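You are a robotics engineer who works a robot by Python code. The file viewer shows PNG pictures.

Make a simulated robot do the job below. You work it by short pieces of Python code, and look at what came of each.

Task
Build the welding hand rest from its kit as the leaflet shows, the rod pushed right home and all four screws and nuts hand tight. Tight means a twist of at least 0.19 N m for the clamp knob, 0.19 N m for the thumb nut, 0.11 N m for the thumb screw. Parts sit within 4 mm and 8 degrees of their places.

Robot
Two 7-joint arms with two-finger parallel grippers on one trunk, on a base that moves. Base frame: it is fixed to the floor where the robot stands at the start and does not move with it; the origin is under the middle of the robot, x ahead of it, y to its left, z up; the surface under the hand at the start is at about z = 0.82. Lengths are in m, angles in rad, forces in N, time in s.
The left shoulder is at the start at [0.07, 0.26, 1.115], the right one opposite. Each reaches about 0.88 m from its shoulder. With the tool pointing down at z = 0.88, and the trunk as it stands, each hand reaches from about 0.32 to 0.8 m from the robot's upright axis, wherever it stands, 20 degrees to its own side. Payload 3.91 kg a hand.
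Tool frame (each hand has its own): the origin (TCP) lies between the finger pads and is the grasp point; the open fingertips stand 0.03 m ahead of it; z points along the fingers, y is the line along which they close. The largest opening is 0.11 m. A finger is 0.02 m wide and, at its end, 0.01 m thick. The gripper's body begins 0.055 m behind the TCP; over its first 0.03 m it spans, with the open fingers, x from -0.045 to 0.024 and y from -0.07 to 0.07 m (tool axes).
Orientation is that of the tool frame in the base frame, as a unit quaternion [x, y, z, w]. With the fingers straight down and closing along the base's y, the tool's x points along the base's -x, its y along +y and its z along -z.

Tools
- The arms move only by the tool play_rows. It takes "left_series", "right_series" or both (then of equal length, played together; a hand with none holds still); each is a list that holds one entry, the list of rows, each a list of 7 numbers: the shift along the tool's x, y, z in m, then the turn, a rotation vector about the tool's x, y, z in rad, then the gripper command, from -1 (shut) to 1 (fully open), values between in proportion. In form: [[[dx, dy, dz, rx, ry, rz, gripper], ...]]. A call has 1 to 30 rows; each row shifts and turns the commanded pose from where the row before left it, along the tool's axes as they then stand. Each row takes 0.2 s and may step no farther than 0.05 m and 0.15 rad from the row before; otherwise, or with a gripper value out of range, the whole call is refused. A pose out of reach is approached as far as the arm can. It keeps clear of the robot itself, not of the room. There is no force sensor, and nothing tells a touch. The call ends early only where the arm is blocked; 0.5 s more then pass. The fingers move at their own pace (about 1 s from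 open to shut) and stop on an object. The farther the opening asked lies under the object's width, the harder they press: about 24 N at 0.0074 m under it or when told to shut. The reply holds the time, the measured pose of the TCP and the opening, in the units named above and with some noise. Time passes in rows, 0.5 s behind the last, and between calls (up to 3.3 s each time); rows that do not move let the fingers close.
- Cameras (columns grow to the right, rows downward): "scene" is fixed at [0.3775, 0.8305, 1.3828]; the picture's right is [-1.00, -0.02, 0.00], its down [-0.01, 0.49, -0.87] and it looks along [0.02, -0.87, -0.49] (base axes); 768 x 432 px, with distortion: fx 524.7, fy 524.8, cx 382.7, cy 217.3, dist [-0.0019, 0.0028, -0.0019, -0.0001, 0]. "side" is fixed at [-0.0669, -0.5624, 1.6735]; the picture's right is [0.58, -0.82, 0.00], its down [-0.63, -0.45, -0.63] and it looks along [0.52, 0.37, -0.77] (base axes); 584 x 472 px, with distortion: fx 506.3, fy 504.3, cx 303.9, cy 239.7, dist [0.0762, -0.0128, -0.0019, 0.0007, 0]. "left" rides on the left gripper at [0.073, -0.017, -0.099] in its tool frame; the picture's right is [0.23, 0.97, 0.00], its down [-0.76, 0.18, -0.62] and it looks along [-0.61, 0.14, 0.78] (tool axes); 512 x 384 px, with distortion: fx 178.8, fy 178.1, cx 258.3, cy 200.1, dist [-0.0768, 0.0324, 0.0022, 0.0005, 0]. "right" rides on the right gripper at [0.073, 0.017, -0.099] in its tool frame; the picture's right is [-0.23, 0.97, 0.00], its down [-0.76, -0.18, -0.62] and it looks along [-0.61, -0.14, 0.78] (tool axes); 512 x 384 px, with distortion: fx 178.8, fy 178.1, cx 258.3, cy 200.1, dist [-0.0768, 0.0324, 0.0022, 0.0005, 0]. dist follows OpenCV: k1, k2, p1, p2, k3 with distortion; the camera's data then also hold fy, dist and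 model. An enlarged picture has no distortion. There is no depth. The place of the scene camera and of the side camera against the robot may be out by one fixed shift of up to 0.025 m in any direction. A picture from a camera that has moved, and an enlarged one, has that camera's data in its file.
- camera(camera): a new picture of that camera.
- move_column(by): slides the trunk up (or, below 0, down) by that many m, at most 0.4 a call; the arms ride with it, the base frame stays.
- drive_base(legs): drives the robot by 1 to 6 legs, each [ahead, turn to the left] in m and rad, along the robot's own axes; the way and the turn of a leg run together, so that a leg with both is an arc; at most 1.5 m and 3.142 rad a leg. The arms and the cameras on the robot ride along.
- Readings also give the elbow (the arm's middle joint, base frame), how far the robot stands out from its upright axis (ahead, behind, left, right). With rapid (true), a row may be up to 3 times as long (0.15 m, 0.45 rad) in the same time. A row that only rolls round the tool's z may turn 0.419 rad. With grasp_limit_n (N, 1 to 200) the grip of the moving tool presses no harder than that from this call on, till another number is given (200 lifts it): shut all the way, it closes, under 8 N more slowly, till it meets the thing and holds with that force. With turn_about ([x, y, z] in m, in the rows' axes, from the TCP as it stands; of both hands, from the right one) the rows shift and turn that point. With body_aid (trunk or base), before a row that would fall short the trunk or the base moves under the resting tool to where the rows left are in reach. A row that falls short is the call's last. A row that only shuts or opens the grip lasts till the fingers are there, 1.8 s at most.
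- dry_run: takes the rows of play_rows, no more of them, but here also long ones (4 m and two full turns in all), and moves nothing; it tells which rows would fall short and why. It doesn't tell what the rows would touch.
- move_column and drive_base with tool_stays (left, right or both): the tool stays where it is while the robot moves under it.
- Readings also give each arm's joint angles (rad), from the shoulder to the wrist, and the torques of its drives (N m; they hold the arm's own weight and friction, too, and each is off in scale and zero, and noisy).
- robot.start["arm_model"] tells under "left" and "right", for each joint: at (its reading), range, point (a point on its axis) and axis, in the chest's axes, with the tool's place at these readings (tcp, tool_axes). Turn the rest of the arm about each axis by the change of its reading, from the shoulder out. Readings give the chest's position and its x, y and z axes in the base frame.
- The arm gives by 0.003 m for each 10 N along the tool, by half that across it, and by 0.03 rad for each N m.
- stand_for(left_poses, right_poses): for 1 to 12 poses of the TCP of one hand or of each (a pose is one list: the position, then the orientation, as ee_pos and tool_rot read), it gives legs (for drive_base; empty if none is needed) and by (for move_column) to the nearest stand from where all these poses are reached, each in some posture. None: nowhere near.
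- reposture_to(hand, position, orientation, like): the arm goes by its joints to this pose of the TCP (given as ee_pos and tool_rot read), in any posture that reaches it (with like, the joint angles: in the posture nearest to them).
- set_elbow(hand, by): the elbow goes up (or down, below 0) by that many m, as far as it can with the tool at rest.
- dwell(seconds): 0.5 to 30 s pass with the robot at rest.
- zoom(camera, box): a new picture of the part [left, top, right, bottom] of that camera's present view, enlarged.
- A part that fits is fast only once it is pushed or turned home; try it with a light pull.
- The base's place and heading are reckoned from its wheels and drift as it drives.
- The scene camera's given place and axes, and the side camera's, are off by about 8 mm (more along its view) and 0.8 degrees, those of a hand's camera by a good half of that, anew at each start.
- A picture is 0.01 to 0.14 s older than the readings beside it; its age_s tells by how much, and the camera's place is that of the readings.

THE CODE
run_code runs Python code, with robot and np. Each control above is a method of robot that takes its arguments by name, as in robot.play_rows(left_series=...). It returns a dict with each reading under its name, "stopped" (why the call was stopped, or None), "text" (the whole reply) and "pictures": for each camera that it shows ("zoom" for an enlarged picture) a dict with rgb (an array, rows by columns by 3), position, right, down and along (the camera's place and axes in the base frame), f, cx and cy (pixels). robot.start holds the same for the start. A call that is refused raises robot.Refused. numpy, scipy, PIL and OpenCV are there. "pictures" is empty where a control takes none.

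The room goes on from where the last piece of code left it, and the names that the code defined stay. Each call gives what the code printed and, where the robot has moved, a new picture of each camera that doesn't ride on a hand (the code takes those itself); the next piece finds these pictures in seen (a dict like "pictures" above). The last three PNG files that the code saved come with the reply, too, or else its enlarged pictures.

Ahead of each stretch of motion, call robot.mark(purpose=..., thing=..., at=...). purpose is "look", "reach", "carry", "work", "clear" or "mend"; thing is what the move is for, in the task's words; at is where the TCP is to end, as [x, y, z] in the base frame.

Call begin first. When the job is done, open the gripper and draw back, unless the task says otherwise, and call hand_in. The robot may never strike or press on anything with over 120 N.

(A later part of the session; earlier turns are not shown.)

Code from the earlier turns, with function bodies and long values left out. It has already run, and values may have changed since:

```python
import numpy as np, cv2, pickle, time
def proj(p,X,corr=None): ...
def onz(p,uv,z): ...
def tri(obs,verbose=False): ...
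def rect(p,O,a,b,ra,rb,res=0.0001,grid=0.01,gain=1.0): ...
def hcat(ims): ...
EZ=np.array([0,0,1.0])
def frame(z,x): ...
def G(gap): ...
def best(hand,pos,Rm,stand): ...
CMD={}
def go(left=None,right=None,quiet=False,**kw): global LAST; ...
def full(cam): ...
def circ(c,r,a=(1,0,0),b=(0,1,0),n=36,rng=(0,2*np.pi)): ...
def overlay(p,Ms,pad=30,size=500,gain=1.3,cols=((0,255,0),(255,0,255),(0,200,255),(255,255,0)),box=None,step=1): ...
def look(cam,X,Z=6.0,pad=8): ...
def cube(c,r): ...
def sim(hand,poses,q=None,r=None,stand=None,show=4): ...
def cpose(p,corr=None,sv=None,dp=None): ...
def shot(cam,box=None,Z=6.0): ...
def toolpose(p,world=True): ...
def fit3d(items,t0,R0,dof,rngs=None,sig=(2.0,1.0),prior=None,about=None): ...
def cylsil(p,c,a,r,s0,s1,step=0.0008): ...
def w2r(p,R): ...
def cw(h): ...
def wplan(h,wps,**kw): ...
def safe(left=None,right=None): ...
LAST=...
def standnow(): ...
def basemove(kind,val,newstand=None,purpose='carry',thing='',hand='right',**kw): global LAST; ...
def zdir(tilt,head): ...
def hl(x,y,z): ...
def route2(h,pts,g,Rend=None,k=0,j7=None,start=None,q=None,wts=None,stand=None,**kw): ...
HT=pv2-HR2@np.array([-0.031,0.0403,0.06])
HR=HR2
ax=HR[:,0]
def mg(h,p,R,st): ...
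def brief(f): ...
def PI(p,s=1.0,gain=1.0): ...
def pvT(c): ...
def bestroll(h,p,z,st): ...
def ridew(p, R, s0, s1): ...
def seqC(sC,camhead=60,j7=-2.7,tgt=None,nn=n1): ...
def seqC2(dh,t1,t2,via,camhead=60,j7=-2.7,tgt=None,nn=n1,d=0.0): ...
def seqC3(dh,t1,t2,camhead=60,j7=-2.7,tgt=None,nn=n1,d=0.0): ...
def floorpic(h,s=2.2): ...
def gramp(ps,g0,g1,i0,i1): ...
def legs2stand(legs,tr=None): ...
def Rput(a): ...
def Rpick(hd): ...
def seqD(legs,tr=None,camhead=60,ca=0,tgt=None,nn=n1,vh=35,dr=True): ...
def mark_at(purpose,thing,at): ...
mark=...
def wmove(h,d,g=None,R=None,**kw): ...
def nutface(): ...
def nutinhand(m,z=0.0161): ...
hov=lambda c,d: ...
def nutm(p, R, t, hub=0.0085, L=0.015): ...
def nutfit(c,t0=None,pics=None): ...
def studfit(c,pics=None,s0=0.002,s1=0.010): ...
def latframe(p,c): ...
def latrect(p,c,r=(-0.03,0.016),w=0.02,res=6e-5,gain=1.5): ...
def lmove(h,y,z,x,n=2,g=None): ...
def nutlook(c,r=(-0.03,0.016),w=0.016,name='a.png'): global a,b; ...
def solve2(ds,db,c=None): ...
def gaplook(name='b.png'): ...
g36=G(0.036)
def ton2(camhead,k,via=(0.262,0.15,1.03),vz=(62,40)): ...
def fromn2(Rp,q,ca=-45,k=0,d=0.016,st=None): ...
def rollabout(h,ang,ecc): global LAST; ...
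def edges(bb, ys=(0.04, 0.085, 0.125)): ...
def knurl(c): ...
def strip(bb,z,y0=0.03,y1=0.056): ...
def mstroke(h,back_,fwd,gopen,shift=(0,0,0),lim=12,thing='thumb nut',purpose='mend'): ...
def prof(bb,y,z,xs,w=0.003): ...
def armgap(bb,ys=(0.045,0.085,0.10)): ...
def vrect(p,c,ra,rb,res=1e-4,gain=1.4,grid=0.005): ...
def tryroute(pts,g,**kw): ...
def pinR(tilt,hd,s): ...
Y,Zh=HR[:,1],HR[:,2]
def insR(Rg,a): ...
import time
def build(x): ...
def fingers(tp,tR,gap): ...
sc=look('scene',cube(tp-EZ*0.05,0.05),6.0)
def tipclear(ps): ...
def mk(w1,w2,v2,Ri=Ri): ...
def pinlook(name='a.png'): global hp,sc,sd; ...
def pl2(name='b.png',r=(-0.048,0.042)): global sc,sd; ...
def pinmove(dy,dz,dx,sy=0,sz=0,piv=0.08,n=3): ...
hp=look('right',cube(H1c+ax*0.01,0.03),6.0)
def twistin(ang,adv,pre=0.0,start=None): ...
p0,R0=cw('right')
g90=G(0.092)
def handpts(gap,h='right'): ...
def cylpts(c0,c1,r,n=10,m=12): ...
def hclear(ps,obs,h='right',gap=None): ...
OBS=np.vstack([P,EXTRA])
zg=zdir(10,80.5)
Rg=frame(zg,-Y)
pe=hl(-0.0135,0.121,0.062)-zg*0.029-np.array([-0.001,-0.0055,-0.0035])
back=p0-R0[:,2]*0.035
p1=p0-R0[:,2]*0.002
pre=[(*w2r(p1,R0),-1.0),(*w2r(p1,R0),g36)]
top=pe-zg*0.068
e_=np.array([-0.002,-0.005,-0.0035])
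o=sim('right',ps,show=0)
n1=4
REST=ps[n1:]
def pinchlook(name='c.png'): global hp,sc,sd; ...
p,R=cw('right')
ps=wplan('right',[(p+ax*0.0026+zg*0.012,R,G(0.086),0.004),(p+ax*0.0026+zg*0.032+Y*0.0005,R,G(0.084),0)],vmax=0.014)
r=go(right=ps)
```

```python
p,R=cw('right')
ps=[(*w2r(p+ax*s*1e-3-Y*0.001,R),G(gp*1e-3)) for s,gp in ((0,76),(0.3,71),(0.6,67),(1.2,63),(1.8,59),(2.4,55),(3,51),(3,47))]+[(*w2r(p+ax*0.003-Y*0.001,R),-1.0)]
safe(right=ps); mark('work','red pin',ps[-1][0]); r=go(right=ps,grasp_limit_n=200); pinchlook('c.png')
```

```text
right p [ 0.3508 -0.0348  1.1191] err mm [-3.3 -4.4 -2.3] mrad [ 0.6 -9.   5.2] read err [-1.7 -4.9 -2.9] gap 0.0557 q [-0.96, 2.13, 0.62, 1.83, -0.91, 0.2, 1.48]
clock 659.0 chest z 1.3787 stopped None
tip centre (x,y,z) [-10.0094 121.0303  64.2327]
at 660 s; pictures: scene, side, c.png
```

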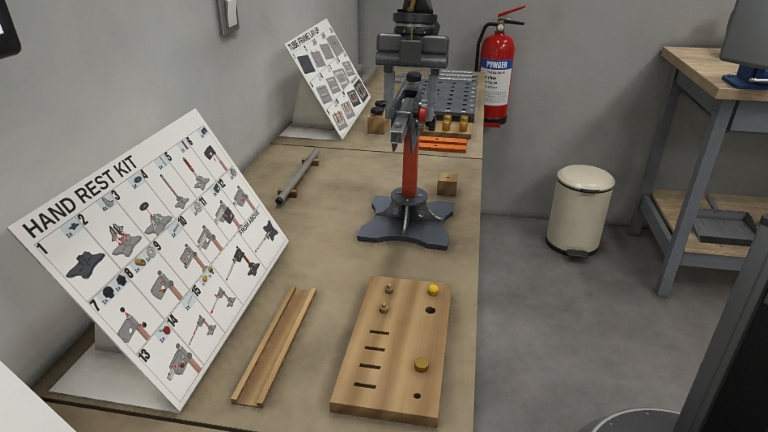

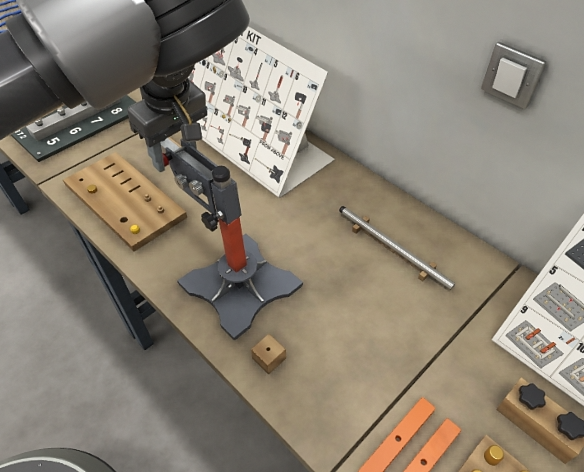

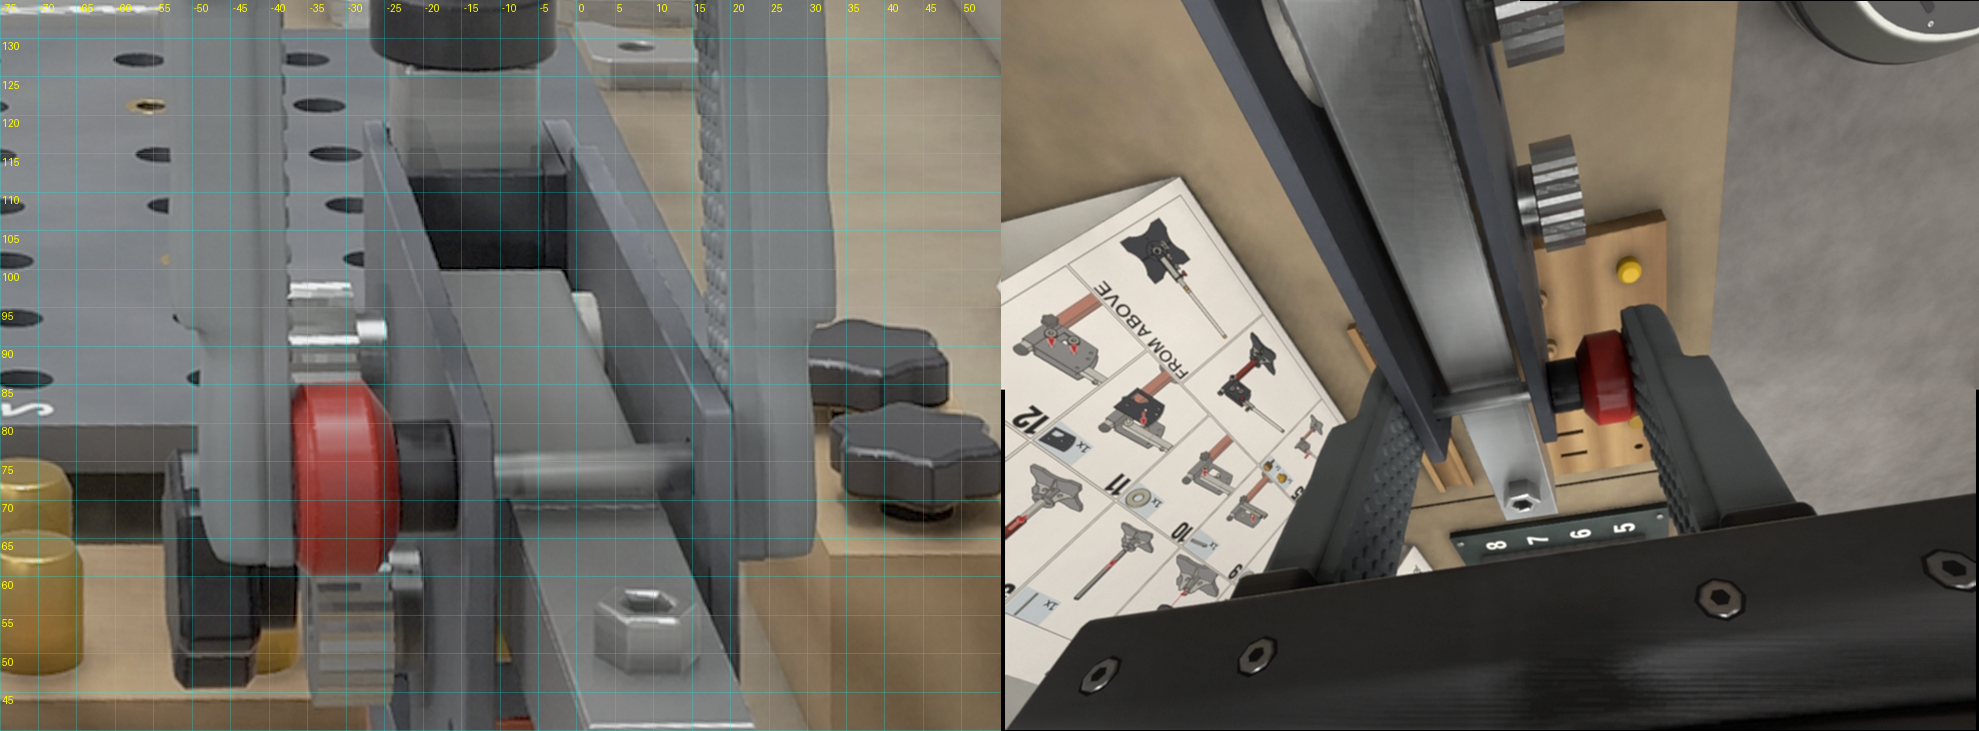

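```python
CAP0=np.array([0.3088,0.1269,0.8531]); TS0=np.array([0.3369,0.2948,0.8501])
a1=look('scene',cube(CAP0,0.02),6.0); b1=look('side',cube(CAP0,0.02),6.0); a2=look('scene',cube(TS0,0.02),6.0); b2=look('side',cube(TS0,0.02),6.0)
hcat([vrect(a1,CAP0,(-0.016,0.016),(0.83,0.862),res=6e-5,grid=0.002),vrect(b1,CAP0,(-0.016,0.016),(0.83,0.872),res=6e-5,grid=0.002),vrect(a2,TS0,(-0.016,0.016),(0.83,0.862),res=6e-5,grid=0.002)]).save('a.png')
l=shot('scene',[170,225,290,335],6.0); PI(l,1.3,1.2).save('b.png')
RA=np.array([0.574,-0.488,0.838]); RB=np.array([0.623,-0.189,0.838])
rs=look('side',np.vstack([cube(RA,0.02),cube(RB,0.02)]),5.0); rc=look('scene',np.vstack([cube(RA,0.02),cube(RB,0.02)]),6.0)
hcat([PI(rs,1.0,1.1),PI(rc,1.0,1.3)]).save('c.png')
```

```text
at 666 s; pictures: a.png, b.png, c.png
```

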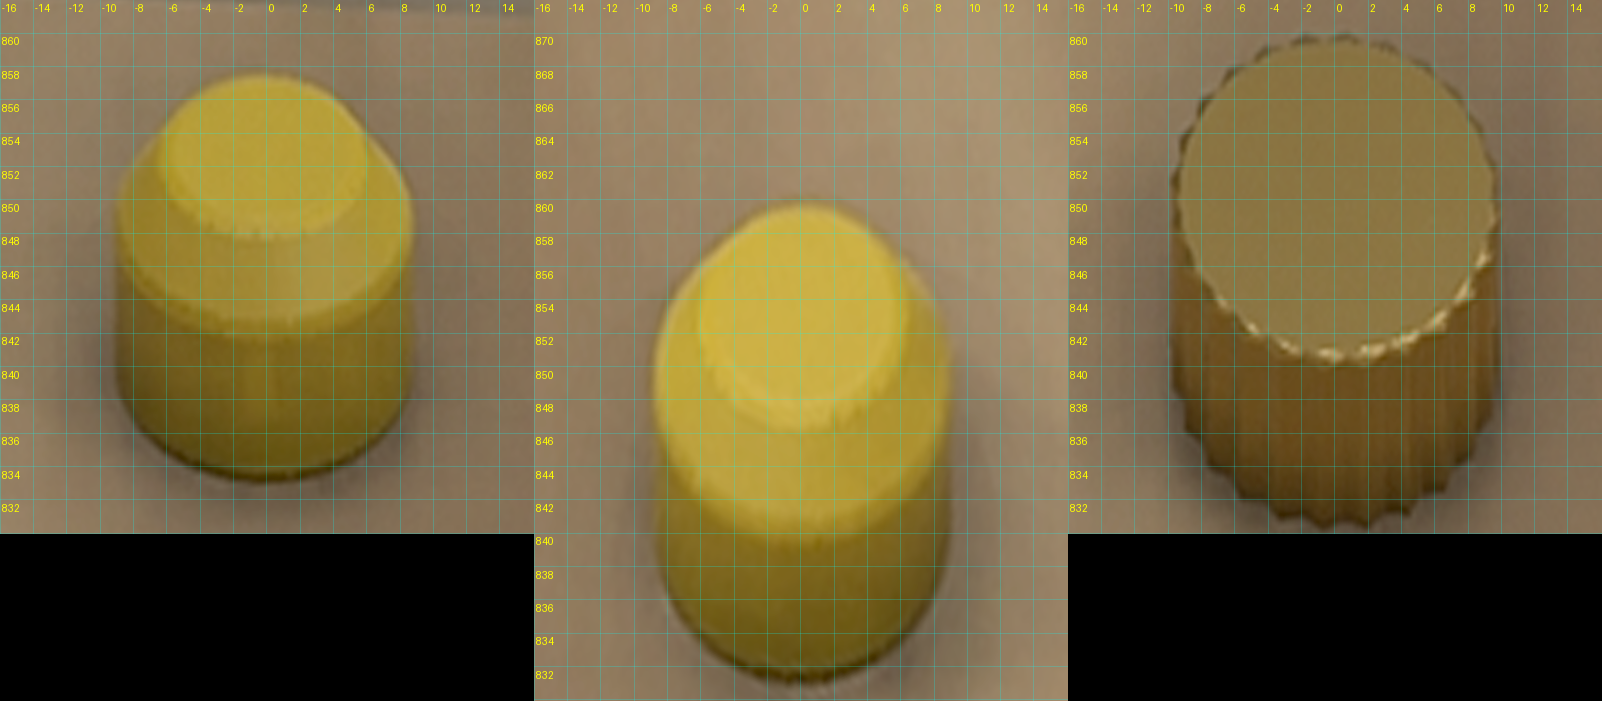

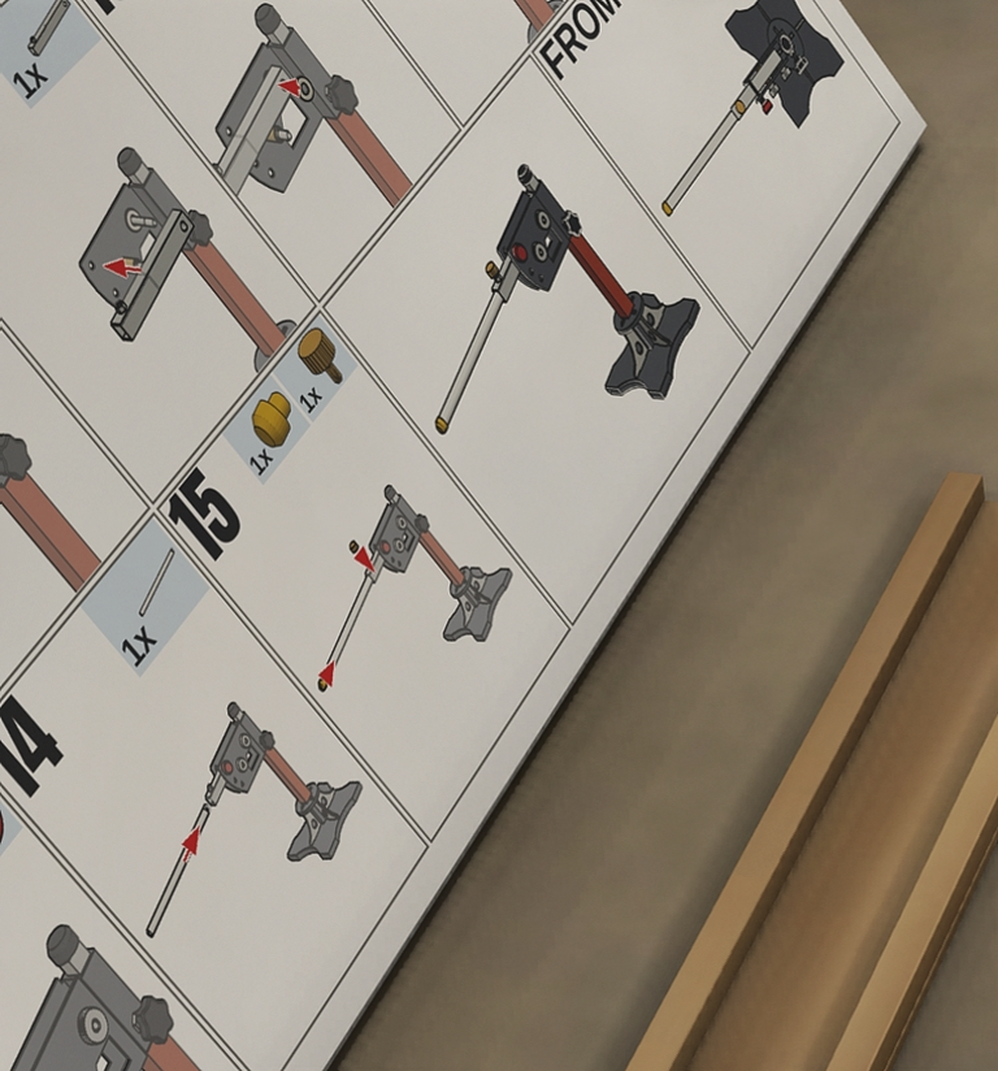

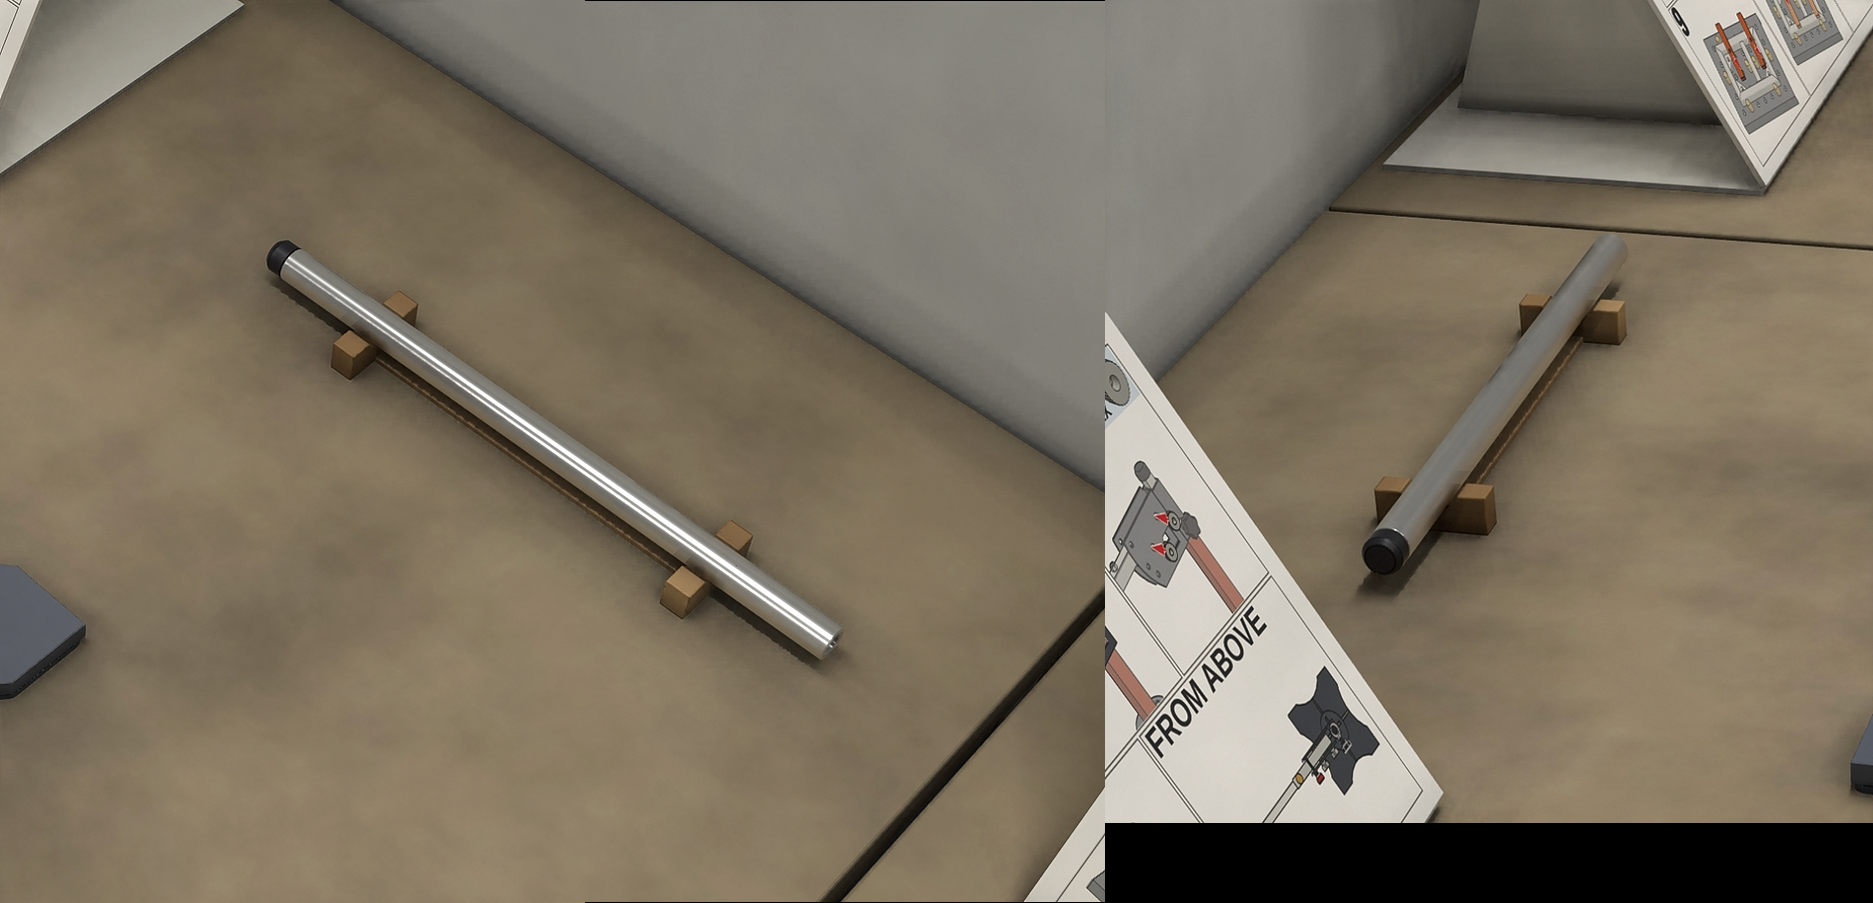

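```python
d=(RB-RA)/np.linalg.norm(RB-RA); Rr=np.stack([d,np.cross(EZ,d),EZ],1); cR=(RA+RB)/2
def rodm(p,R,t): return cylsil(p,t,R[:,0],0.008,-0.14,0.135,step=0.002)
t,R,v,s=fit3d([(rs,rodm),(rc,rodm)],cR,Rr,np.eye(6)[[1,2,4,5]],rngs=[0.003,0.003,0.015,0.015])
print(t,R[:,0],v,s); RODt,RODR=t,R
e1=look('side',cube(t-R[:,0]*0.15,0.012),6.0); e2=look('side',cube(t+R[:,0]*0.15,0.012),6.0)
def along(p,c,a,r,w=0.014,res=7e-5,gain=1.4):
    cam=cpose(p)[1]; n=np.cross(a,c-cam); n/=np.linalg.norm(n)
    if n[2]<0: n=-n
    print('n',np.round(n,3),'view',np.round((c-cam)/np.linalg.norm(c-cam),3))
    return rect(p,c,a,n,r,(-w,w),res=res,grid=0.002,gain=gain)
hcat([along(e1,t-R[:,0]*0.15,R[:,0],(-0.015,0.02)),along(e2,t+R[:,0]*0.15,R[:,0],(-0.02,0.015)),overlay(rc,[rodm(rc,R,t)],size=600)]).save('a.png')
```

```text
[ 0.6103 -0.3404  0.8234] [0.088  0.9907 0.1042] [-0.0119 -0.0146 -0.1045  0.0736] 1.1330765847394577
n [ 0.797 -0.133  0.589] view [ 0.6    0.077 -0.796]
n [ 0.797 -0.133  0.589] view [ 0.595  0.332 -0.732]
at 668 s; pictures: a.png
```

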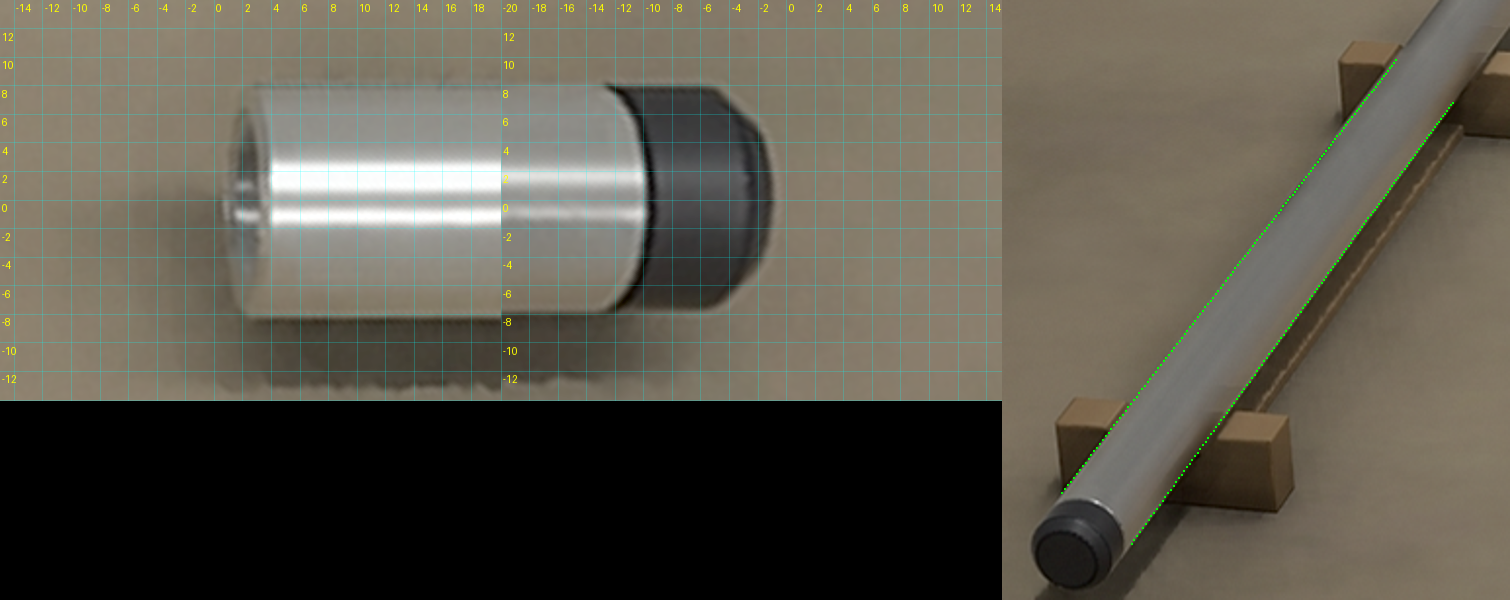

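```python
a_=RODR[:,0]
uvB=proj(e2,(RODt+a_*(0.15-0.003))[None])[0]; uvA=proj(e1,(RODt-a_*(0.15-0.0022))[None])[0]
XB=tri([(e2,uvB),(rc,(278.5,558.5))],verbose=True)
XA=onz(e1,uvA,XB[2]); print(XA,XB,np.linalg.norm(XB-XA),np.degrees(np.arctan2(*(XB-XA)[[1,0]])))
RODA,RODB=XA,XB; d=(XB-XA)/np.linalg.norm(XB-XA)
M=lambda p:np.vstack([cylsil(p,XA,d,0.008,0,0.29,step=0.002),circ(XB,0.0055,np.cross(EZ,d),EZ),circ(XA,0.008,np.cross(EZ,d),EZ)])
hcat([overlay(rs,[M(rs)],size=800),overlay(rc,[M(rc)],size=700)]).save('c.png')
```

```text
[ 0.6243 -0.1939  0.8365] [0.52, 0.52]
[ 0.5757 -0.4897  0.8365] [ 0.6243 -0.1939  0.8365] 0.2997673407431579 80.67285150515781
at 668 s; pictures: c.png
```

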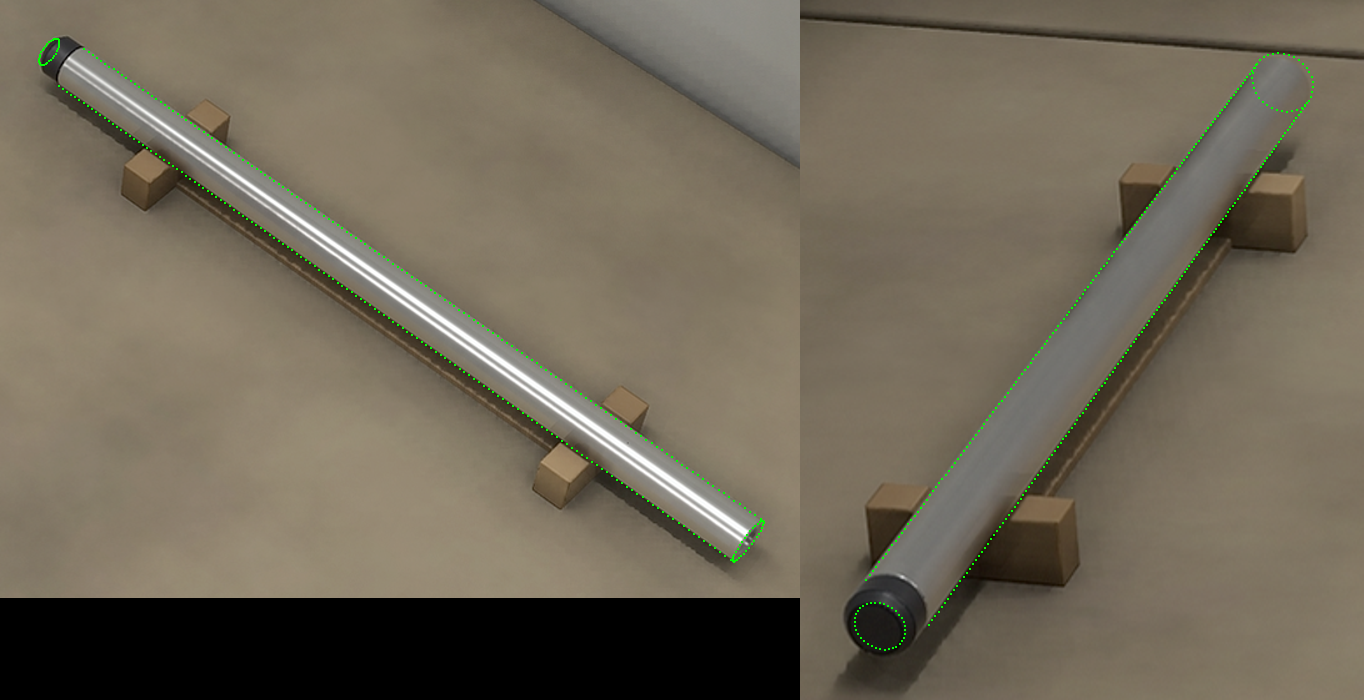

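```python
RM=(RODA+RODB)/2; dR=(RODB-RODA)/np.linalg.norm(RODB-RODA)
def Rt(xdir,tilt=0,hd=-9.5): return frame(zdir(tilt,hd),xdir)
KP={
 'Rpick':('right',[(RM-zdir(t,-9.3)*0.021,Rt(s*dR,t,-9.3)) for t in (0,10) for s in (1,)]),
 'Rins0':('right',[(hl(0.006,0.35,0.058)-zdir(t,-9.5)*0.021,Rt(-Y,t)) for t in (0,20)]),
 'Rins1':('right',[(hl(0.006,0.27,0.058)-zdir(t,-9.5)*0.021,Rt(-Y,t)) for t in (0,20)]),
 'Rhold':('right',[(hl(-0.01,0.121,0.062)-zdir(t,80.5)*0.029,Rt(-Y,t,80.5)) for t in (10,)]),
 'Lrod':('left',[(hl(0.006,0.40,0.058)-zdir(t,-9.5)*0.021,Rt(Y,t)) for t in (0,20,40)]),
 'Lcap':('left',[(CAP0+EZ*0.018,Rt(np.array([np.cos(a),np.sin(a),0]),t,-9.5)) for t in (15,) for a in (0,1.5,3,4.5)]),
 'Lscr':('left',[(TS0+EZ*0.02,Rpick(a)) for a in (0,90,180,270)]),
 'Lscr2':('left',[(hl(0.004,0.17,0.115),Rpick(a)) for a in (0,90,180,270)]),
 'Lcap2':('left',[(hl(0.006,0.445,0.058),frame(-Y,v)) for v in (EZ,-EZ,ax,-ax)]),
}
def evalst(st): return {k:max(mg(h,p,R,st) for p,R in ps) for k,(h,ps) in KP.items()}
print(brief(mg)); t0=time.time()
for st in [(0,0.05,0,0.265),(0,0.05,0,0.15),(-0.06,0.05,0,0.2),(-0.06,0.0,0,0.15),(-0.06,0.0,-0.15,0.15),(-0.1,0.0,0,0.1),(-0.06,0.05,-0.15,0.2),(-0.03,0.0,0.15,0.2),(-0.08,-0.05,0.15,0.15)]:
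    e=evalst(st); print(st,{k:round(float(v),2) for k,v in e.items()})
print(time.time()-t0)
```

```text
best + NULL h build_list(1) w2r + NULL p, R C2 list_exten st list_appen C6 C0 =b, b; pop_jump_i b 1 [] pop_jump_i -1 RET round + NULL float + NULL b 0 [] C1 2 C2 RET
(0, 0.05, 0, 0.265) {'Rpick': 0.65, 'Rins0': 0.02, 'Rins1': 0.21, 'Rhold': 0.13, 'Lrod': 0.3, 'Lcap': 0.36, 'Lscr': 0.44, 'Lscr2': 0.28, 'Lcap2': 0.9}
(0, 0.05, 0, 0.15) {'Rpick': 0.5, 'Rins0': 0.04, 'Rins1': 0.24, 'Rhold': 0.11, 'Lrod': 0.27, 'Lcap': 0.2, 'Lscr': 0.21, 'Lscr2': 0.33, 'Lcap2': 0.68}
(-0.06, 0.05, 0, 0.2) {'Rpick': 0.57, 'Rins0': 0.0, 'Rins1': 0.23, 'Rhold': 0.3, 'Lrod': 0.41, 'Lcap': 0.36, 'Lscr': 0.43, 'Lscr2': 0.31, 'Lcap2': 0.86}
(-0.06, 0.0, 0, 0.15) {'Rpick': 0.51, 'Rins0': -1.0, 'Rins1': 0.1, 'Rhold': 0.39, 'Lrod': 0.37, 'Lcap': 0.27, 'Lscr': 0.4, 'Lscr2': 0.43, 'Lcap2': 0.76}
(-0.06, 0.0, -0.15, 0.15) {'Rpick': 0.49, 'Rins0': -1.0, 'Rins1': -1.0, 'Rhold': 0.46, 'Lrod': 0.32, 'Lcap': 0.15, 'Lscr': 0.29, 'Lscr2': 0.46, 'Lcap2': 0.78}
(-0.1, 0.0, 0, 0.1) {'Rpick': 0.41, 'Rins0': -1.0, 'Rins1': 0.05, 'Rhold': 0.56, 'Lrod': 0.37, 'Lcap': 0.29, 'Lscr': 0.38, 'Lscr2': 0.41, 'Lcap2': 0.71}
(-0.06, 0.05, -0.15, 0.2) {'Rpick': 0.54, 'Rins0': -1.0, 'Rins1': 0.06, 'Rhold': 0.45, 'Lrod': 0.34, 'Lcap': 0.31, 'Lscr': 0.4, 'Lscr2': 0.45, 'Lcap2': 0.86}
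(-0.03, 0.0, 0.15, 0.2) {'Rpick': 0.57, 'Rins0': 0.06, 'Rins1': 0.27, 'Rhold': 0.14, 'Lrod': 0.4, 'Lcap': 0.36, 'Lscr': 0.43, 'Lscr2': 0.29, 'Lcap2': 0.73}
(-0.08, -0.05, 0.15, 0.15) {'Rpick': 0.5, 'Rins0': -1.0, 'Rins1': 0.14, 'Rhold': 0.41, 'Lrod': 0.43, 'Lcap': 0.4, 'Lscr': 0.43, 'Lscr2': 0.38, 'Lcap2': 0.5}
21.801342964172363
at 668 s; pictures: none, as the robot has not moved
```

```python
def rodR(dopen,tau,t,s):
    """tool frame on a rod: dopen = direction to open end; tau lean to the open end; t roll about the rod (top towards robot); s: camera to open end(+1)/plug(-1)"""
    fw=np.cross(dopen,EZ); fw*=np.sign(fw[0]); z0=-EZ*np.cos(np.radians(t))+fw*np.sin(np.radians(t)); z0-=dopen*(z0@dopen); z0/=np.linalg.norm(z0)
    z=z0*np.cos(np.radians(tau))+dopen*np.sin(np.radians(tau)); return frame(z,dopen*s)
def ev(st,tau,s,off=0.135):
    o={}
    f=lambda c,R:best('right',*w2r(c-R[:,2]*0.019,R),st)
    b=f(RODB-dR*off,rodR(-dR,tau,0,s)); o['pick']=(round(b[0],2),np.round(b[1],1)) if b and b[1] is not None else None
    for nm,y in (('i0',0.2+off),('i1',0.12+off)):
        bs=[(f(hl(0.006,y,0.058),rodR(Y,tau,t,s)),t) for t in (0,20)]; bs=[x for x in bs if x[0] and x[0][1] is not None]
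        if bs: b,t=max(bs,key=lambda x:x[0][0]); o[nm]=(round(b[0],2),t,np.round(b[1],1))
        else: o[nm]=None
    return o
for st in [(-0.04,0.05,0,0.2),(-0.05,0.04,0.15,0.2),(-0.06,0.05,0.3,0.2)]:
    for tau in (0,25):
        for s in (1,-1):
            print(st,tau,s,ev(st,tau,s))
```

```text
(-0.04, 0.05, 0, 0.2) 0 1 {'pick': (np.float64(0.47), array([ 0.8,  0.3,  0.2,  0.7, -0.9, -1.5, -0.8])), 'i0': (np.float64(0.05), 0, array([ 1.8, -0.3, -1.7,  1.3, -1.4,  0.3, -1.3])), 'i1': (np.float64(0.26), 0, array([ 1.9, -0.1, -1.8,  1.7, -1.2,  0.3, -1.1]))}
(-0.04, 0.05, 0, 0.2) 0 -1 {'pick': (np.float64(0.48), array([ 0.9,  0.1,  0.1,  0.7,  0.9, -1.5,  0.7])), 'i0': (np.float64(0.05), 0, array([ 1.8, -0.3, -1.7,  1.3, -1.4,  0.3,  1.8])), 'i1': (np.float64(0.26), 0, array([ 1.9, -0.1, -1.9,  1.7, -1.2,  0.3,  2.1]))}
(-0.04, 0.05, 0, 0.2) 25 1 {'pick': (np.float64(0.42), array([ 1. ,  0.3, -0.5,  0.5, -1. , -1.4, -0.3])), 'i0': (np.float64(0.38), 0, array([ 1.7, -0. , -1.6,  1.8, -1.1, -0. , -1.2])), 'i1': (np.float64(0.49), 0, array([ 1.8,  0.2, -1.7,  2. , -1. , -0.1, -1.1]))}
(-0.04, 0.05, 0, 0.2) 25 -1 {'pick': (np.float64(0.52), array([ 0.9,  0.3, -0.4,  0.5, -0.9, -1.5,  2.7])), 'i0': (np.float64(0.38), 0, array([ 1.7, -0. , -1.7,  1.8, -1. , -0. ,  2. ])), 'i1': (np.float64(0.49), 0, array([ 1.8,  0.2, -1.8,  2. , -1. , -0.1,  2. ]))}
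(-0.05, 0.04, 0.15, 0.2) 0 1 {'pick': (np.float64(0.48), array([ 1.4,  0.7, -2.1,  0.9, -1. ,  0.2,  0.7])), 'i0': (np.float64(0.2), 0, array([ 1.9, -0.2, -1.8,  1.5, -1.3,  0.3, -1.1])), 'i1': (np.float64(0.38), 0, array([ 2. , -0. , -2. ,  1.8, -1. ,  0.3, -1. ]))}
(-0.05, 0.04, 0.15, 0.2) 0 -1 {'pick': (np.float64(0.45), array([ 1.4,  0.7, -2. ,  0.9, -1. ,  0.2, -2.5])), 'i0': (np.float64(0.2), 0, array([ 1.9, -0.2, -1.9,  1.5, -1.2,  0.4,  2. ])), 'i1': (np.float64(0.37), 0, array([ 2. , -0. , -2. ,  1.8, -1. ,  0.3,  2.2]))}
(-0.05, 0.04, 0.15, 0.2) 25 1 {'pick': (np.float64(0.33), array([ 0.8,  0.4, -0.1,  0.7, -1.1, -1.6, -0.3])), 'i0': (np.float64(0.5), 0, array([ 1.9,  0.1, -1.9,  1.9, -0.9, -0. , -1. ])), 'i1': (np.float64(0.4), 0, array([ 1.7,  0.3, -1.7,  2.1, -1.1, -0.1, -1. ]))}
(-0.05, 0.04, 0.15, 0.2) 25 -1 {'pick': (np.float64(0.36), array([ 0.7,  0.3, -0.4,  0.8,  1.1, -1.7,  0.9])), 'i0': (np.float64(0.51), 0, array([ 1.8,  0.1, -1.8,  1.9, -1. , -0.1,  2.1])), 'i1': (np.float64(0.4), 0, array([ 1.8,  0.3, -1.7,  2.1, -1.1, -0.1,  2.1]))}
(-0.06, 0.05, 0.3, 0.2) 0 1 {'pick': (np.float64(0.51), array([ 1.4,  0.9, -2.1,  1. , -0.9,  0.2,  0.7])), 'i0': (np.float64(0.38), 0, array([ 2. , -0. , -2.1,  1.7, -1. ,  0.4, -0.9])), 'i1': (np.float64(0.46), 0, array([ 2.1,  0.1, -2.1,  2. , -1. ,  0.3, -0.8]))}
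(-0.06, 0.05, 0.3, 0.2) 0 -1 {'pick': (np.float64(0.51), array([ 1.4,  0.9, -2.1,  1. , -0.9,  0.2, -2.4])), 'i0': (np.float64(0.39), 0, array([ 2. , -0. , -2. ,  1.7, -1.1,  0.4,  2.2])), 'i1': (np.float64(0.47), 0, array([ 2.1,  0.2, -2.1,  2. , -1. ,  0.3,  2.3]))}
(-0.06, 0.05, 0.3, 0.2) 25 1 {'pick': (np.float64(0.28), array([ 1.4,  0.6, -2.2,  0.9, -1.2,  0. ,  0.9])), 'i0': (np.float64(0.48), 0, array([ 1.8,  0.3, -1.8,  2. , -1. , -0.1, -0.9])), 'i1': (np.float64(0.25), 0, array([ 1.8,  0.5, -1.7,  2.3, -1.1, -0.2, -0.9]))}
(-0.06, 0.05, 0.3, 0.2) 25 -1 {'pick': (np.float64(0.28), array([ 1.4,  0.6, -2.3,  0.9, -1.2,  0.1, -2.3])), 'i0': (np.float64(0.48), 0, array([ 1.9,  0.3, -1.9,  2. , -0.9, -0.1,  2.2])), 'i1': (np.float64(0.25), 0, array([ 1.7,  0.5, -1.6,  2.3, -1.2, -0.2,  2.2]))}
at 668 s; pictures: none, as the robot has not moved
```

```python
tau=15; off=0.14
def ev2(st):
    f=lambda h,p,R:mg(h,p,R,st)
    o={}
    R=rodR(-dR,tau,0,1); o['pick']=f('right',RODB-dR*off-R[:,2]*0.022,R)
    R=rodR(Y,tau,0,1); o['i0']=f('right',hl(0.006,0.2+off,0.058)-R[:,2]*0.022,R); o['i1']=f('right',hl(0.006,0.12+off,0.058)-R[:,2]*0.022,R)
    o['cap']=f('left',CAP0+EZ*0.018,Rpick(0)); o['cap2']=f('left',hl(0.006,0.445,0.058),frame(-Y,ax))
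    o['scr']=f('left',TS0+EZ*0.02,Rpick(0)); o['scr2']=f('left',hl(0.004,0.17,0.115),Rpick(0))
    return o
for st in [(-0.05,0.04,0.12,0.2),(-0.05,0.04,0.12,0.265),(-0.07,0.04,0.12,0.2),(-0.08,0.0,0.2,0.2),(-0.08,0.0,0.2,0.265),(-0.05,0.09,0.0,0.2),(-0.05,0.14,-0.1,0.2),(-0.09,0.03,0.14,0.265),(-0.09,0.03,0.14,0.18)]:
    print(st,ev2(st))
print(brief(basemove)); print(brief(legs2stand))
```

```text
(-0.05, 0.04, 0.12, 0.2) {'pick': 0.37, 'i0': 0.35, 'i1': 0.52, 'cap': 0.37, 'cap2': 0.81, 'scr': 0.4, 'scr2': 0.22}
(-0.05, 0.04, 0.12, 0.265) {'pick': 0.62, 'i0': 0.35, 'i1': 0.51, 'cap': 0.38, 'cap2': 0.73, 'scr': 0.47, 'scr2': 0.2}
(-0.07, 0.04, 0.12, 0.2) {'pick': 0.47, 'i0': 0.36, 'i1': 0.53, 'cap': 0.38, 'cap2': 0.76, 'scr': 0.39, 'scr2': 0.21}
(-0.08, 0.0, 0.2, 0.2) {'pick': 0.39, 'i0': 0.35, 'i1': 0.52, 'cap': 0.39, 'cap2': 0.57, 'scr': 0.42, 'scr2': 0.21}
(-0.08, 0.0, 0.2, 0.265) {'pick': 0.58, 'i0': 0.34, 'i1': 0.52, 'cap': 0.4, 'cap2': 0.48, 'scr': 0.47, 'scr2': 0.2}
(-0.05, 0.09, 0.0, 0.2) {'pick': 0.53, 'i0': 0.35, 'i1': 0.52, 'cap': 0.35, 'cap2': 0.89, 'scr': 0.4, 'scr2': 0.21}
(-0.05, 0.14, -0.1, 0.2) {'pick': -1, 'i0': 0.36, 'i1': 0.54, 'cap': 0.33, 'cap2': 0.76, 'scr': 0.41, 'scr2': 0.2}
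(-0.09, 0.03, 0.14, 0.265) {'pick': 0.39, 'i0': 0.35, 'i1': 0.52, 'cap': 0.38, 'cap2': 0.58, 'scr': 0.46, 'scr2': 0.19}
(-0.09, 0.03, 0.14, 0.18) {'pick': 0.47, 'i0': 0.35, 'i1': 0.53, 'cap': 0.37, 'cap2': 0.69, 'scr': 0.44, 'scr2': 0.2}
standnow + NULL C0 =s0; CMD hand [] 0 [] =p; kind 'trunk' {bool(==)} pop_jump_i mark + NULL purpose, thing p 0 0 val build_list(3) {+} C3 pop_top robot .move_column () 'by' val build_map(1) kw dict_merge C1 =r; jump_forwa sum + NULL <code> make_funct val get_iter C0 C1 =d; mark + NULL purpose, thing p, d np .array + NULL|self np .cos + NULL|self s0 2 [] C1 np .sin + NULL|self s0 2 [] C1 0 build_list(3) C1 {*} {+} C3 pop_top robot .drive_base () 'legs' val build_map(1) kw dict_merge C1 =r; r =LAST; standnow + NULL C0 =s1; print + NULL kind, r 'stopped' [] s1 C3 pop_top CMD get_iter for_iter =h; kind 'trunk' {bool(==)} pop_jump_i CMD h [] 0 [] 0 0 val build_list(3) {+} CMD h [] 0 =; jump_backw ride + NULL CMD h [] 0 [] CMD h [] 1 [] build_list(0) s0 None 3 binary_sli list_exten 0 list_appen build_list(0) s1 None 3 binary_sli list_exten 0 list_appen C4 unpack_seq(2) CMD h [] 0 =; CMD h [] 1 =; jump_backw end_for pop_top newstand pop_jump_i STANDT CUR 0 [] [] .copy + NULL|self C0 STANDT newstand =; newstand CUR 0 =; status + NULL C0 pop_top r RET
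standnow + NULL C0 .copy + NULL|self C0 =s; legs get_iter for_iter unpack_seq(2) =d, t; d np .sinc + NULL|self t 2 {/} np .pi {/} C1 {*} =ch, s; 0 copy copy [] ch np .cos + NULL|self s 2 [] t 2 {/} {+} C1 {*} {+=} swap swap =; s 1 copy copy [] ch np .sin + NULL|self s 2 [] t 2 {/} {+} C1 {*} {+=} swap swap =; s 2 copy copy [] t {+=} swap swap =; jump_backw end_for pop_top tr pop_jump_i tr, s 3 =; s RET
at 668 s; pictures: none, as the robot has not moved
```

```python
p,R=cw('right'); g70=G(0.072)
ps=[(*w2r(p,R),g70)]+wplan('right',[(p+EZ*0.025,R,g70,0.01),(p+EZ*0.075,R,G(0.05),0)],vmax=0.035)
ps=[ps[0]]+[(a,b,g70) for a,b,c in ps[1:-1]]+[(ps[-1][0],ps[-1][1],G(0.06))]
safe(right=ps); mark('clear','red pin',ps[-1][0]); r=go(right=ps); pl2('a.png',(-0.04,0.05))
bb,j1,j2=gaplook(); print(edges(bb))
```

```text
right p [ 0.3506 -0.0344  1.1946] err mm [-3.5 -4.  -1.8] mrad [  2.  -11.2   3.2] read err [-4.  -4.1 -2.5] gap 0.0597 q [-0.78, 2.14, 0.62, 1.84, -1.04, 0.33, 1.49]
clock 672.1 chest z 1.3787 stopped None
n [-0.334  0.943 -0.   ] d [-0.936 -0.331  0.116]
n [0.677 0.736 0.   ] d [ 0.688 -0.634  0.353]
[26.3 27.2 28.2]
at 672 s; pictures: scene, side, a.png
```

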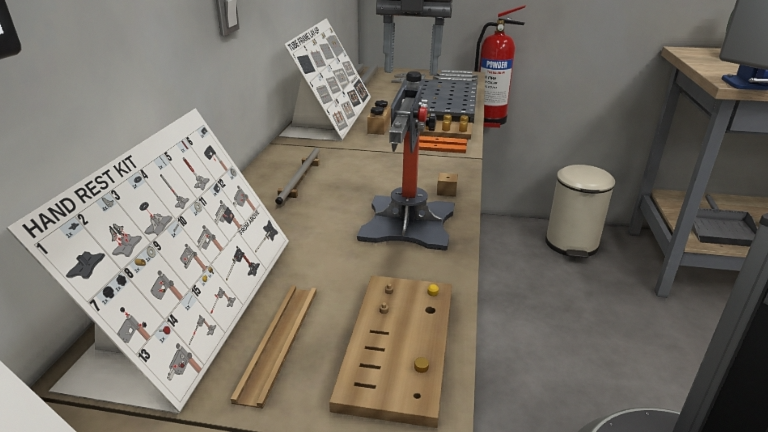

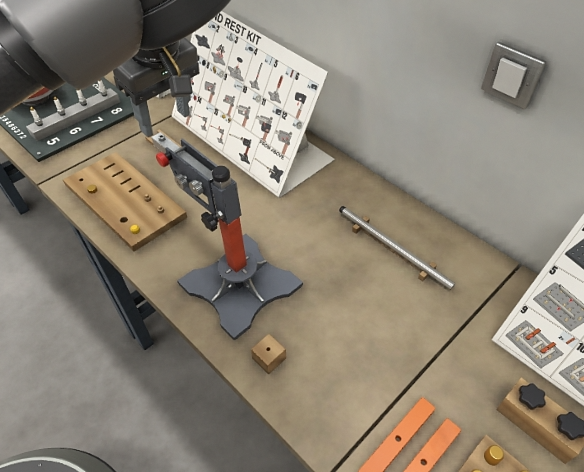

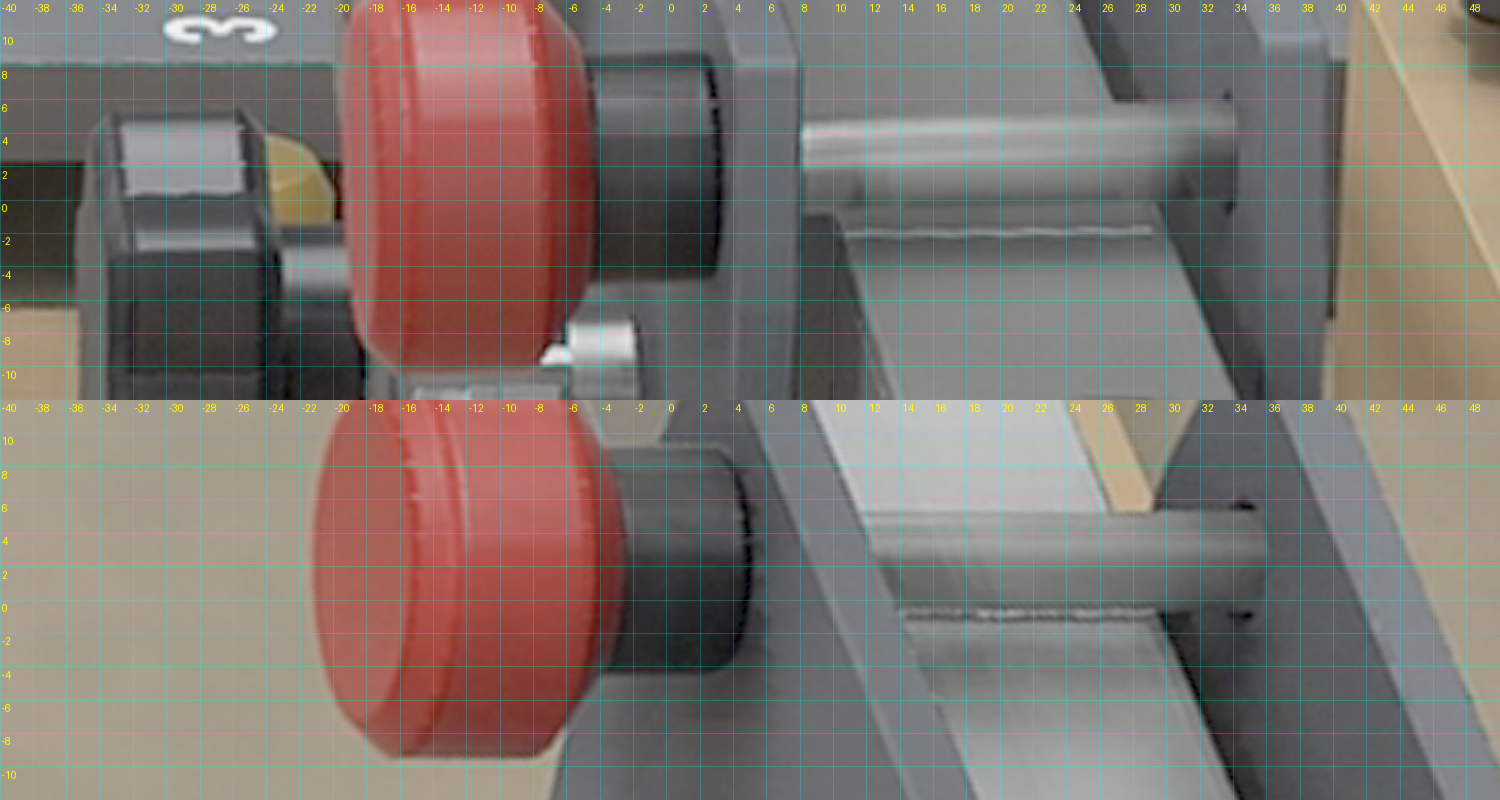

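```python
cm=hl(0.006,0.19,0.058)
ms=look('scene',cube(hl(0.005,0.15,0.06),0.04),6.0); md=look('side',cube(hl(0.005,0.13,0.06),0.06),6.0)
i1=rect(ms,hl(0,0.19,0),-ax,Zh,(-0.022,0.012),(0.042,0.076),res=5e-5,grid=0.002,gain=1.5)
i2=rect(md,hl(0,0,0.068),ax,Y,(-0.018,0.026),(0.11,0.20),res=1.3e-4,grid=0.004,gain=1.3)
hcat([i1,i2]).save('b.png')
```

```text
at 672 s; pictures: b.png
```

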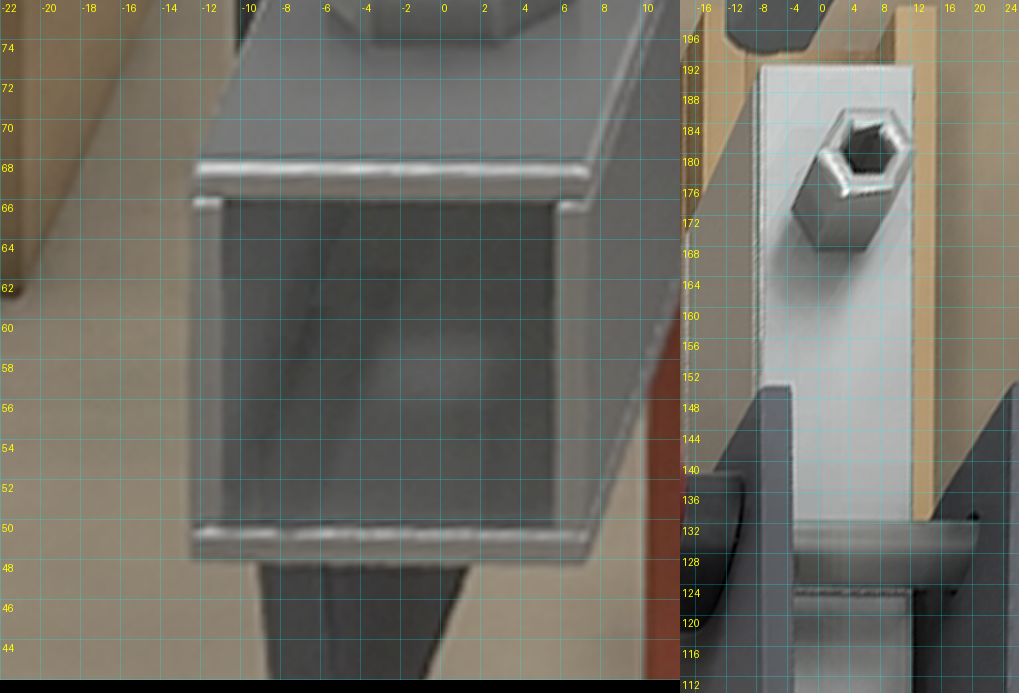

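```python
MOUTH=hl(0.0026,0.191,0.0582); aY=Y+0.004*ax-0.017*Zh; aY/=np.linalg.norm(aY)
print(LAST['right_elbow'],standnow())
s0=standnow(); legs=[[0,-0.035-s0[2]-0.015],[0.275,0]]
s1=legs2stand(legs); print(s1,[ridew(*CMD[h][:2],s0,s1)[0] for h in ('left','right')] if False else '')
r=basemove('drive',legs,newstand=12,purpose='reach',thing='rod',hand='right')
PI(full('left'),1.5,1.1).save('a.png'); PI(full('right'),1.5,1.1).save('b.png')
```

```text
[0.197, -0.2661, 1.5178] [-0.3074  0.0915  0.5513  0.265 ]
[-0.0327  0.0778 -0.05    0.265 ] 
drive None [-0.0351  0.0784 -0.0531  0.2641]
left p [0.4201 0.3212 1.0052] err mm [-7.7 -0.1  5.2] mrad [ 4.2 -3.4  0.1] read err [-6.7  0.6  3.6] gap 0.1086 q [1.45, 0.81, -1.94, 2.22, -1.06, -0.7, -1.93]
right p [ 0.4335 -0.4011  1.1945] err mm [-6.4 -3.3 -1.9] mrad [ -4.  -10.9   3.2] read err [-7.1 -2.6 -2. ] gap 0.0597 q [-0.78, 2.14, 0.62, 1.84, -1.04, 0.33, 1.49]
clock 676.4 chest z 1.3778 stopped None
at 676 s; pictures: scene, side, a.png, b.png
```

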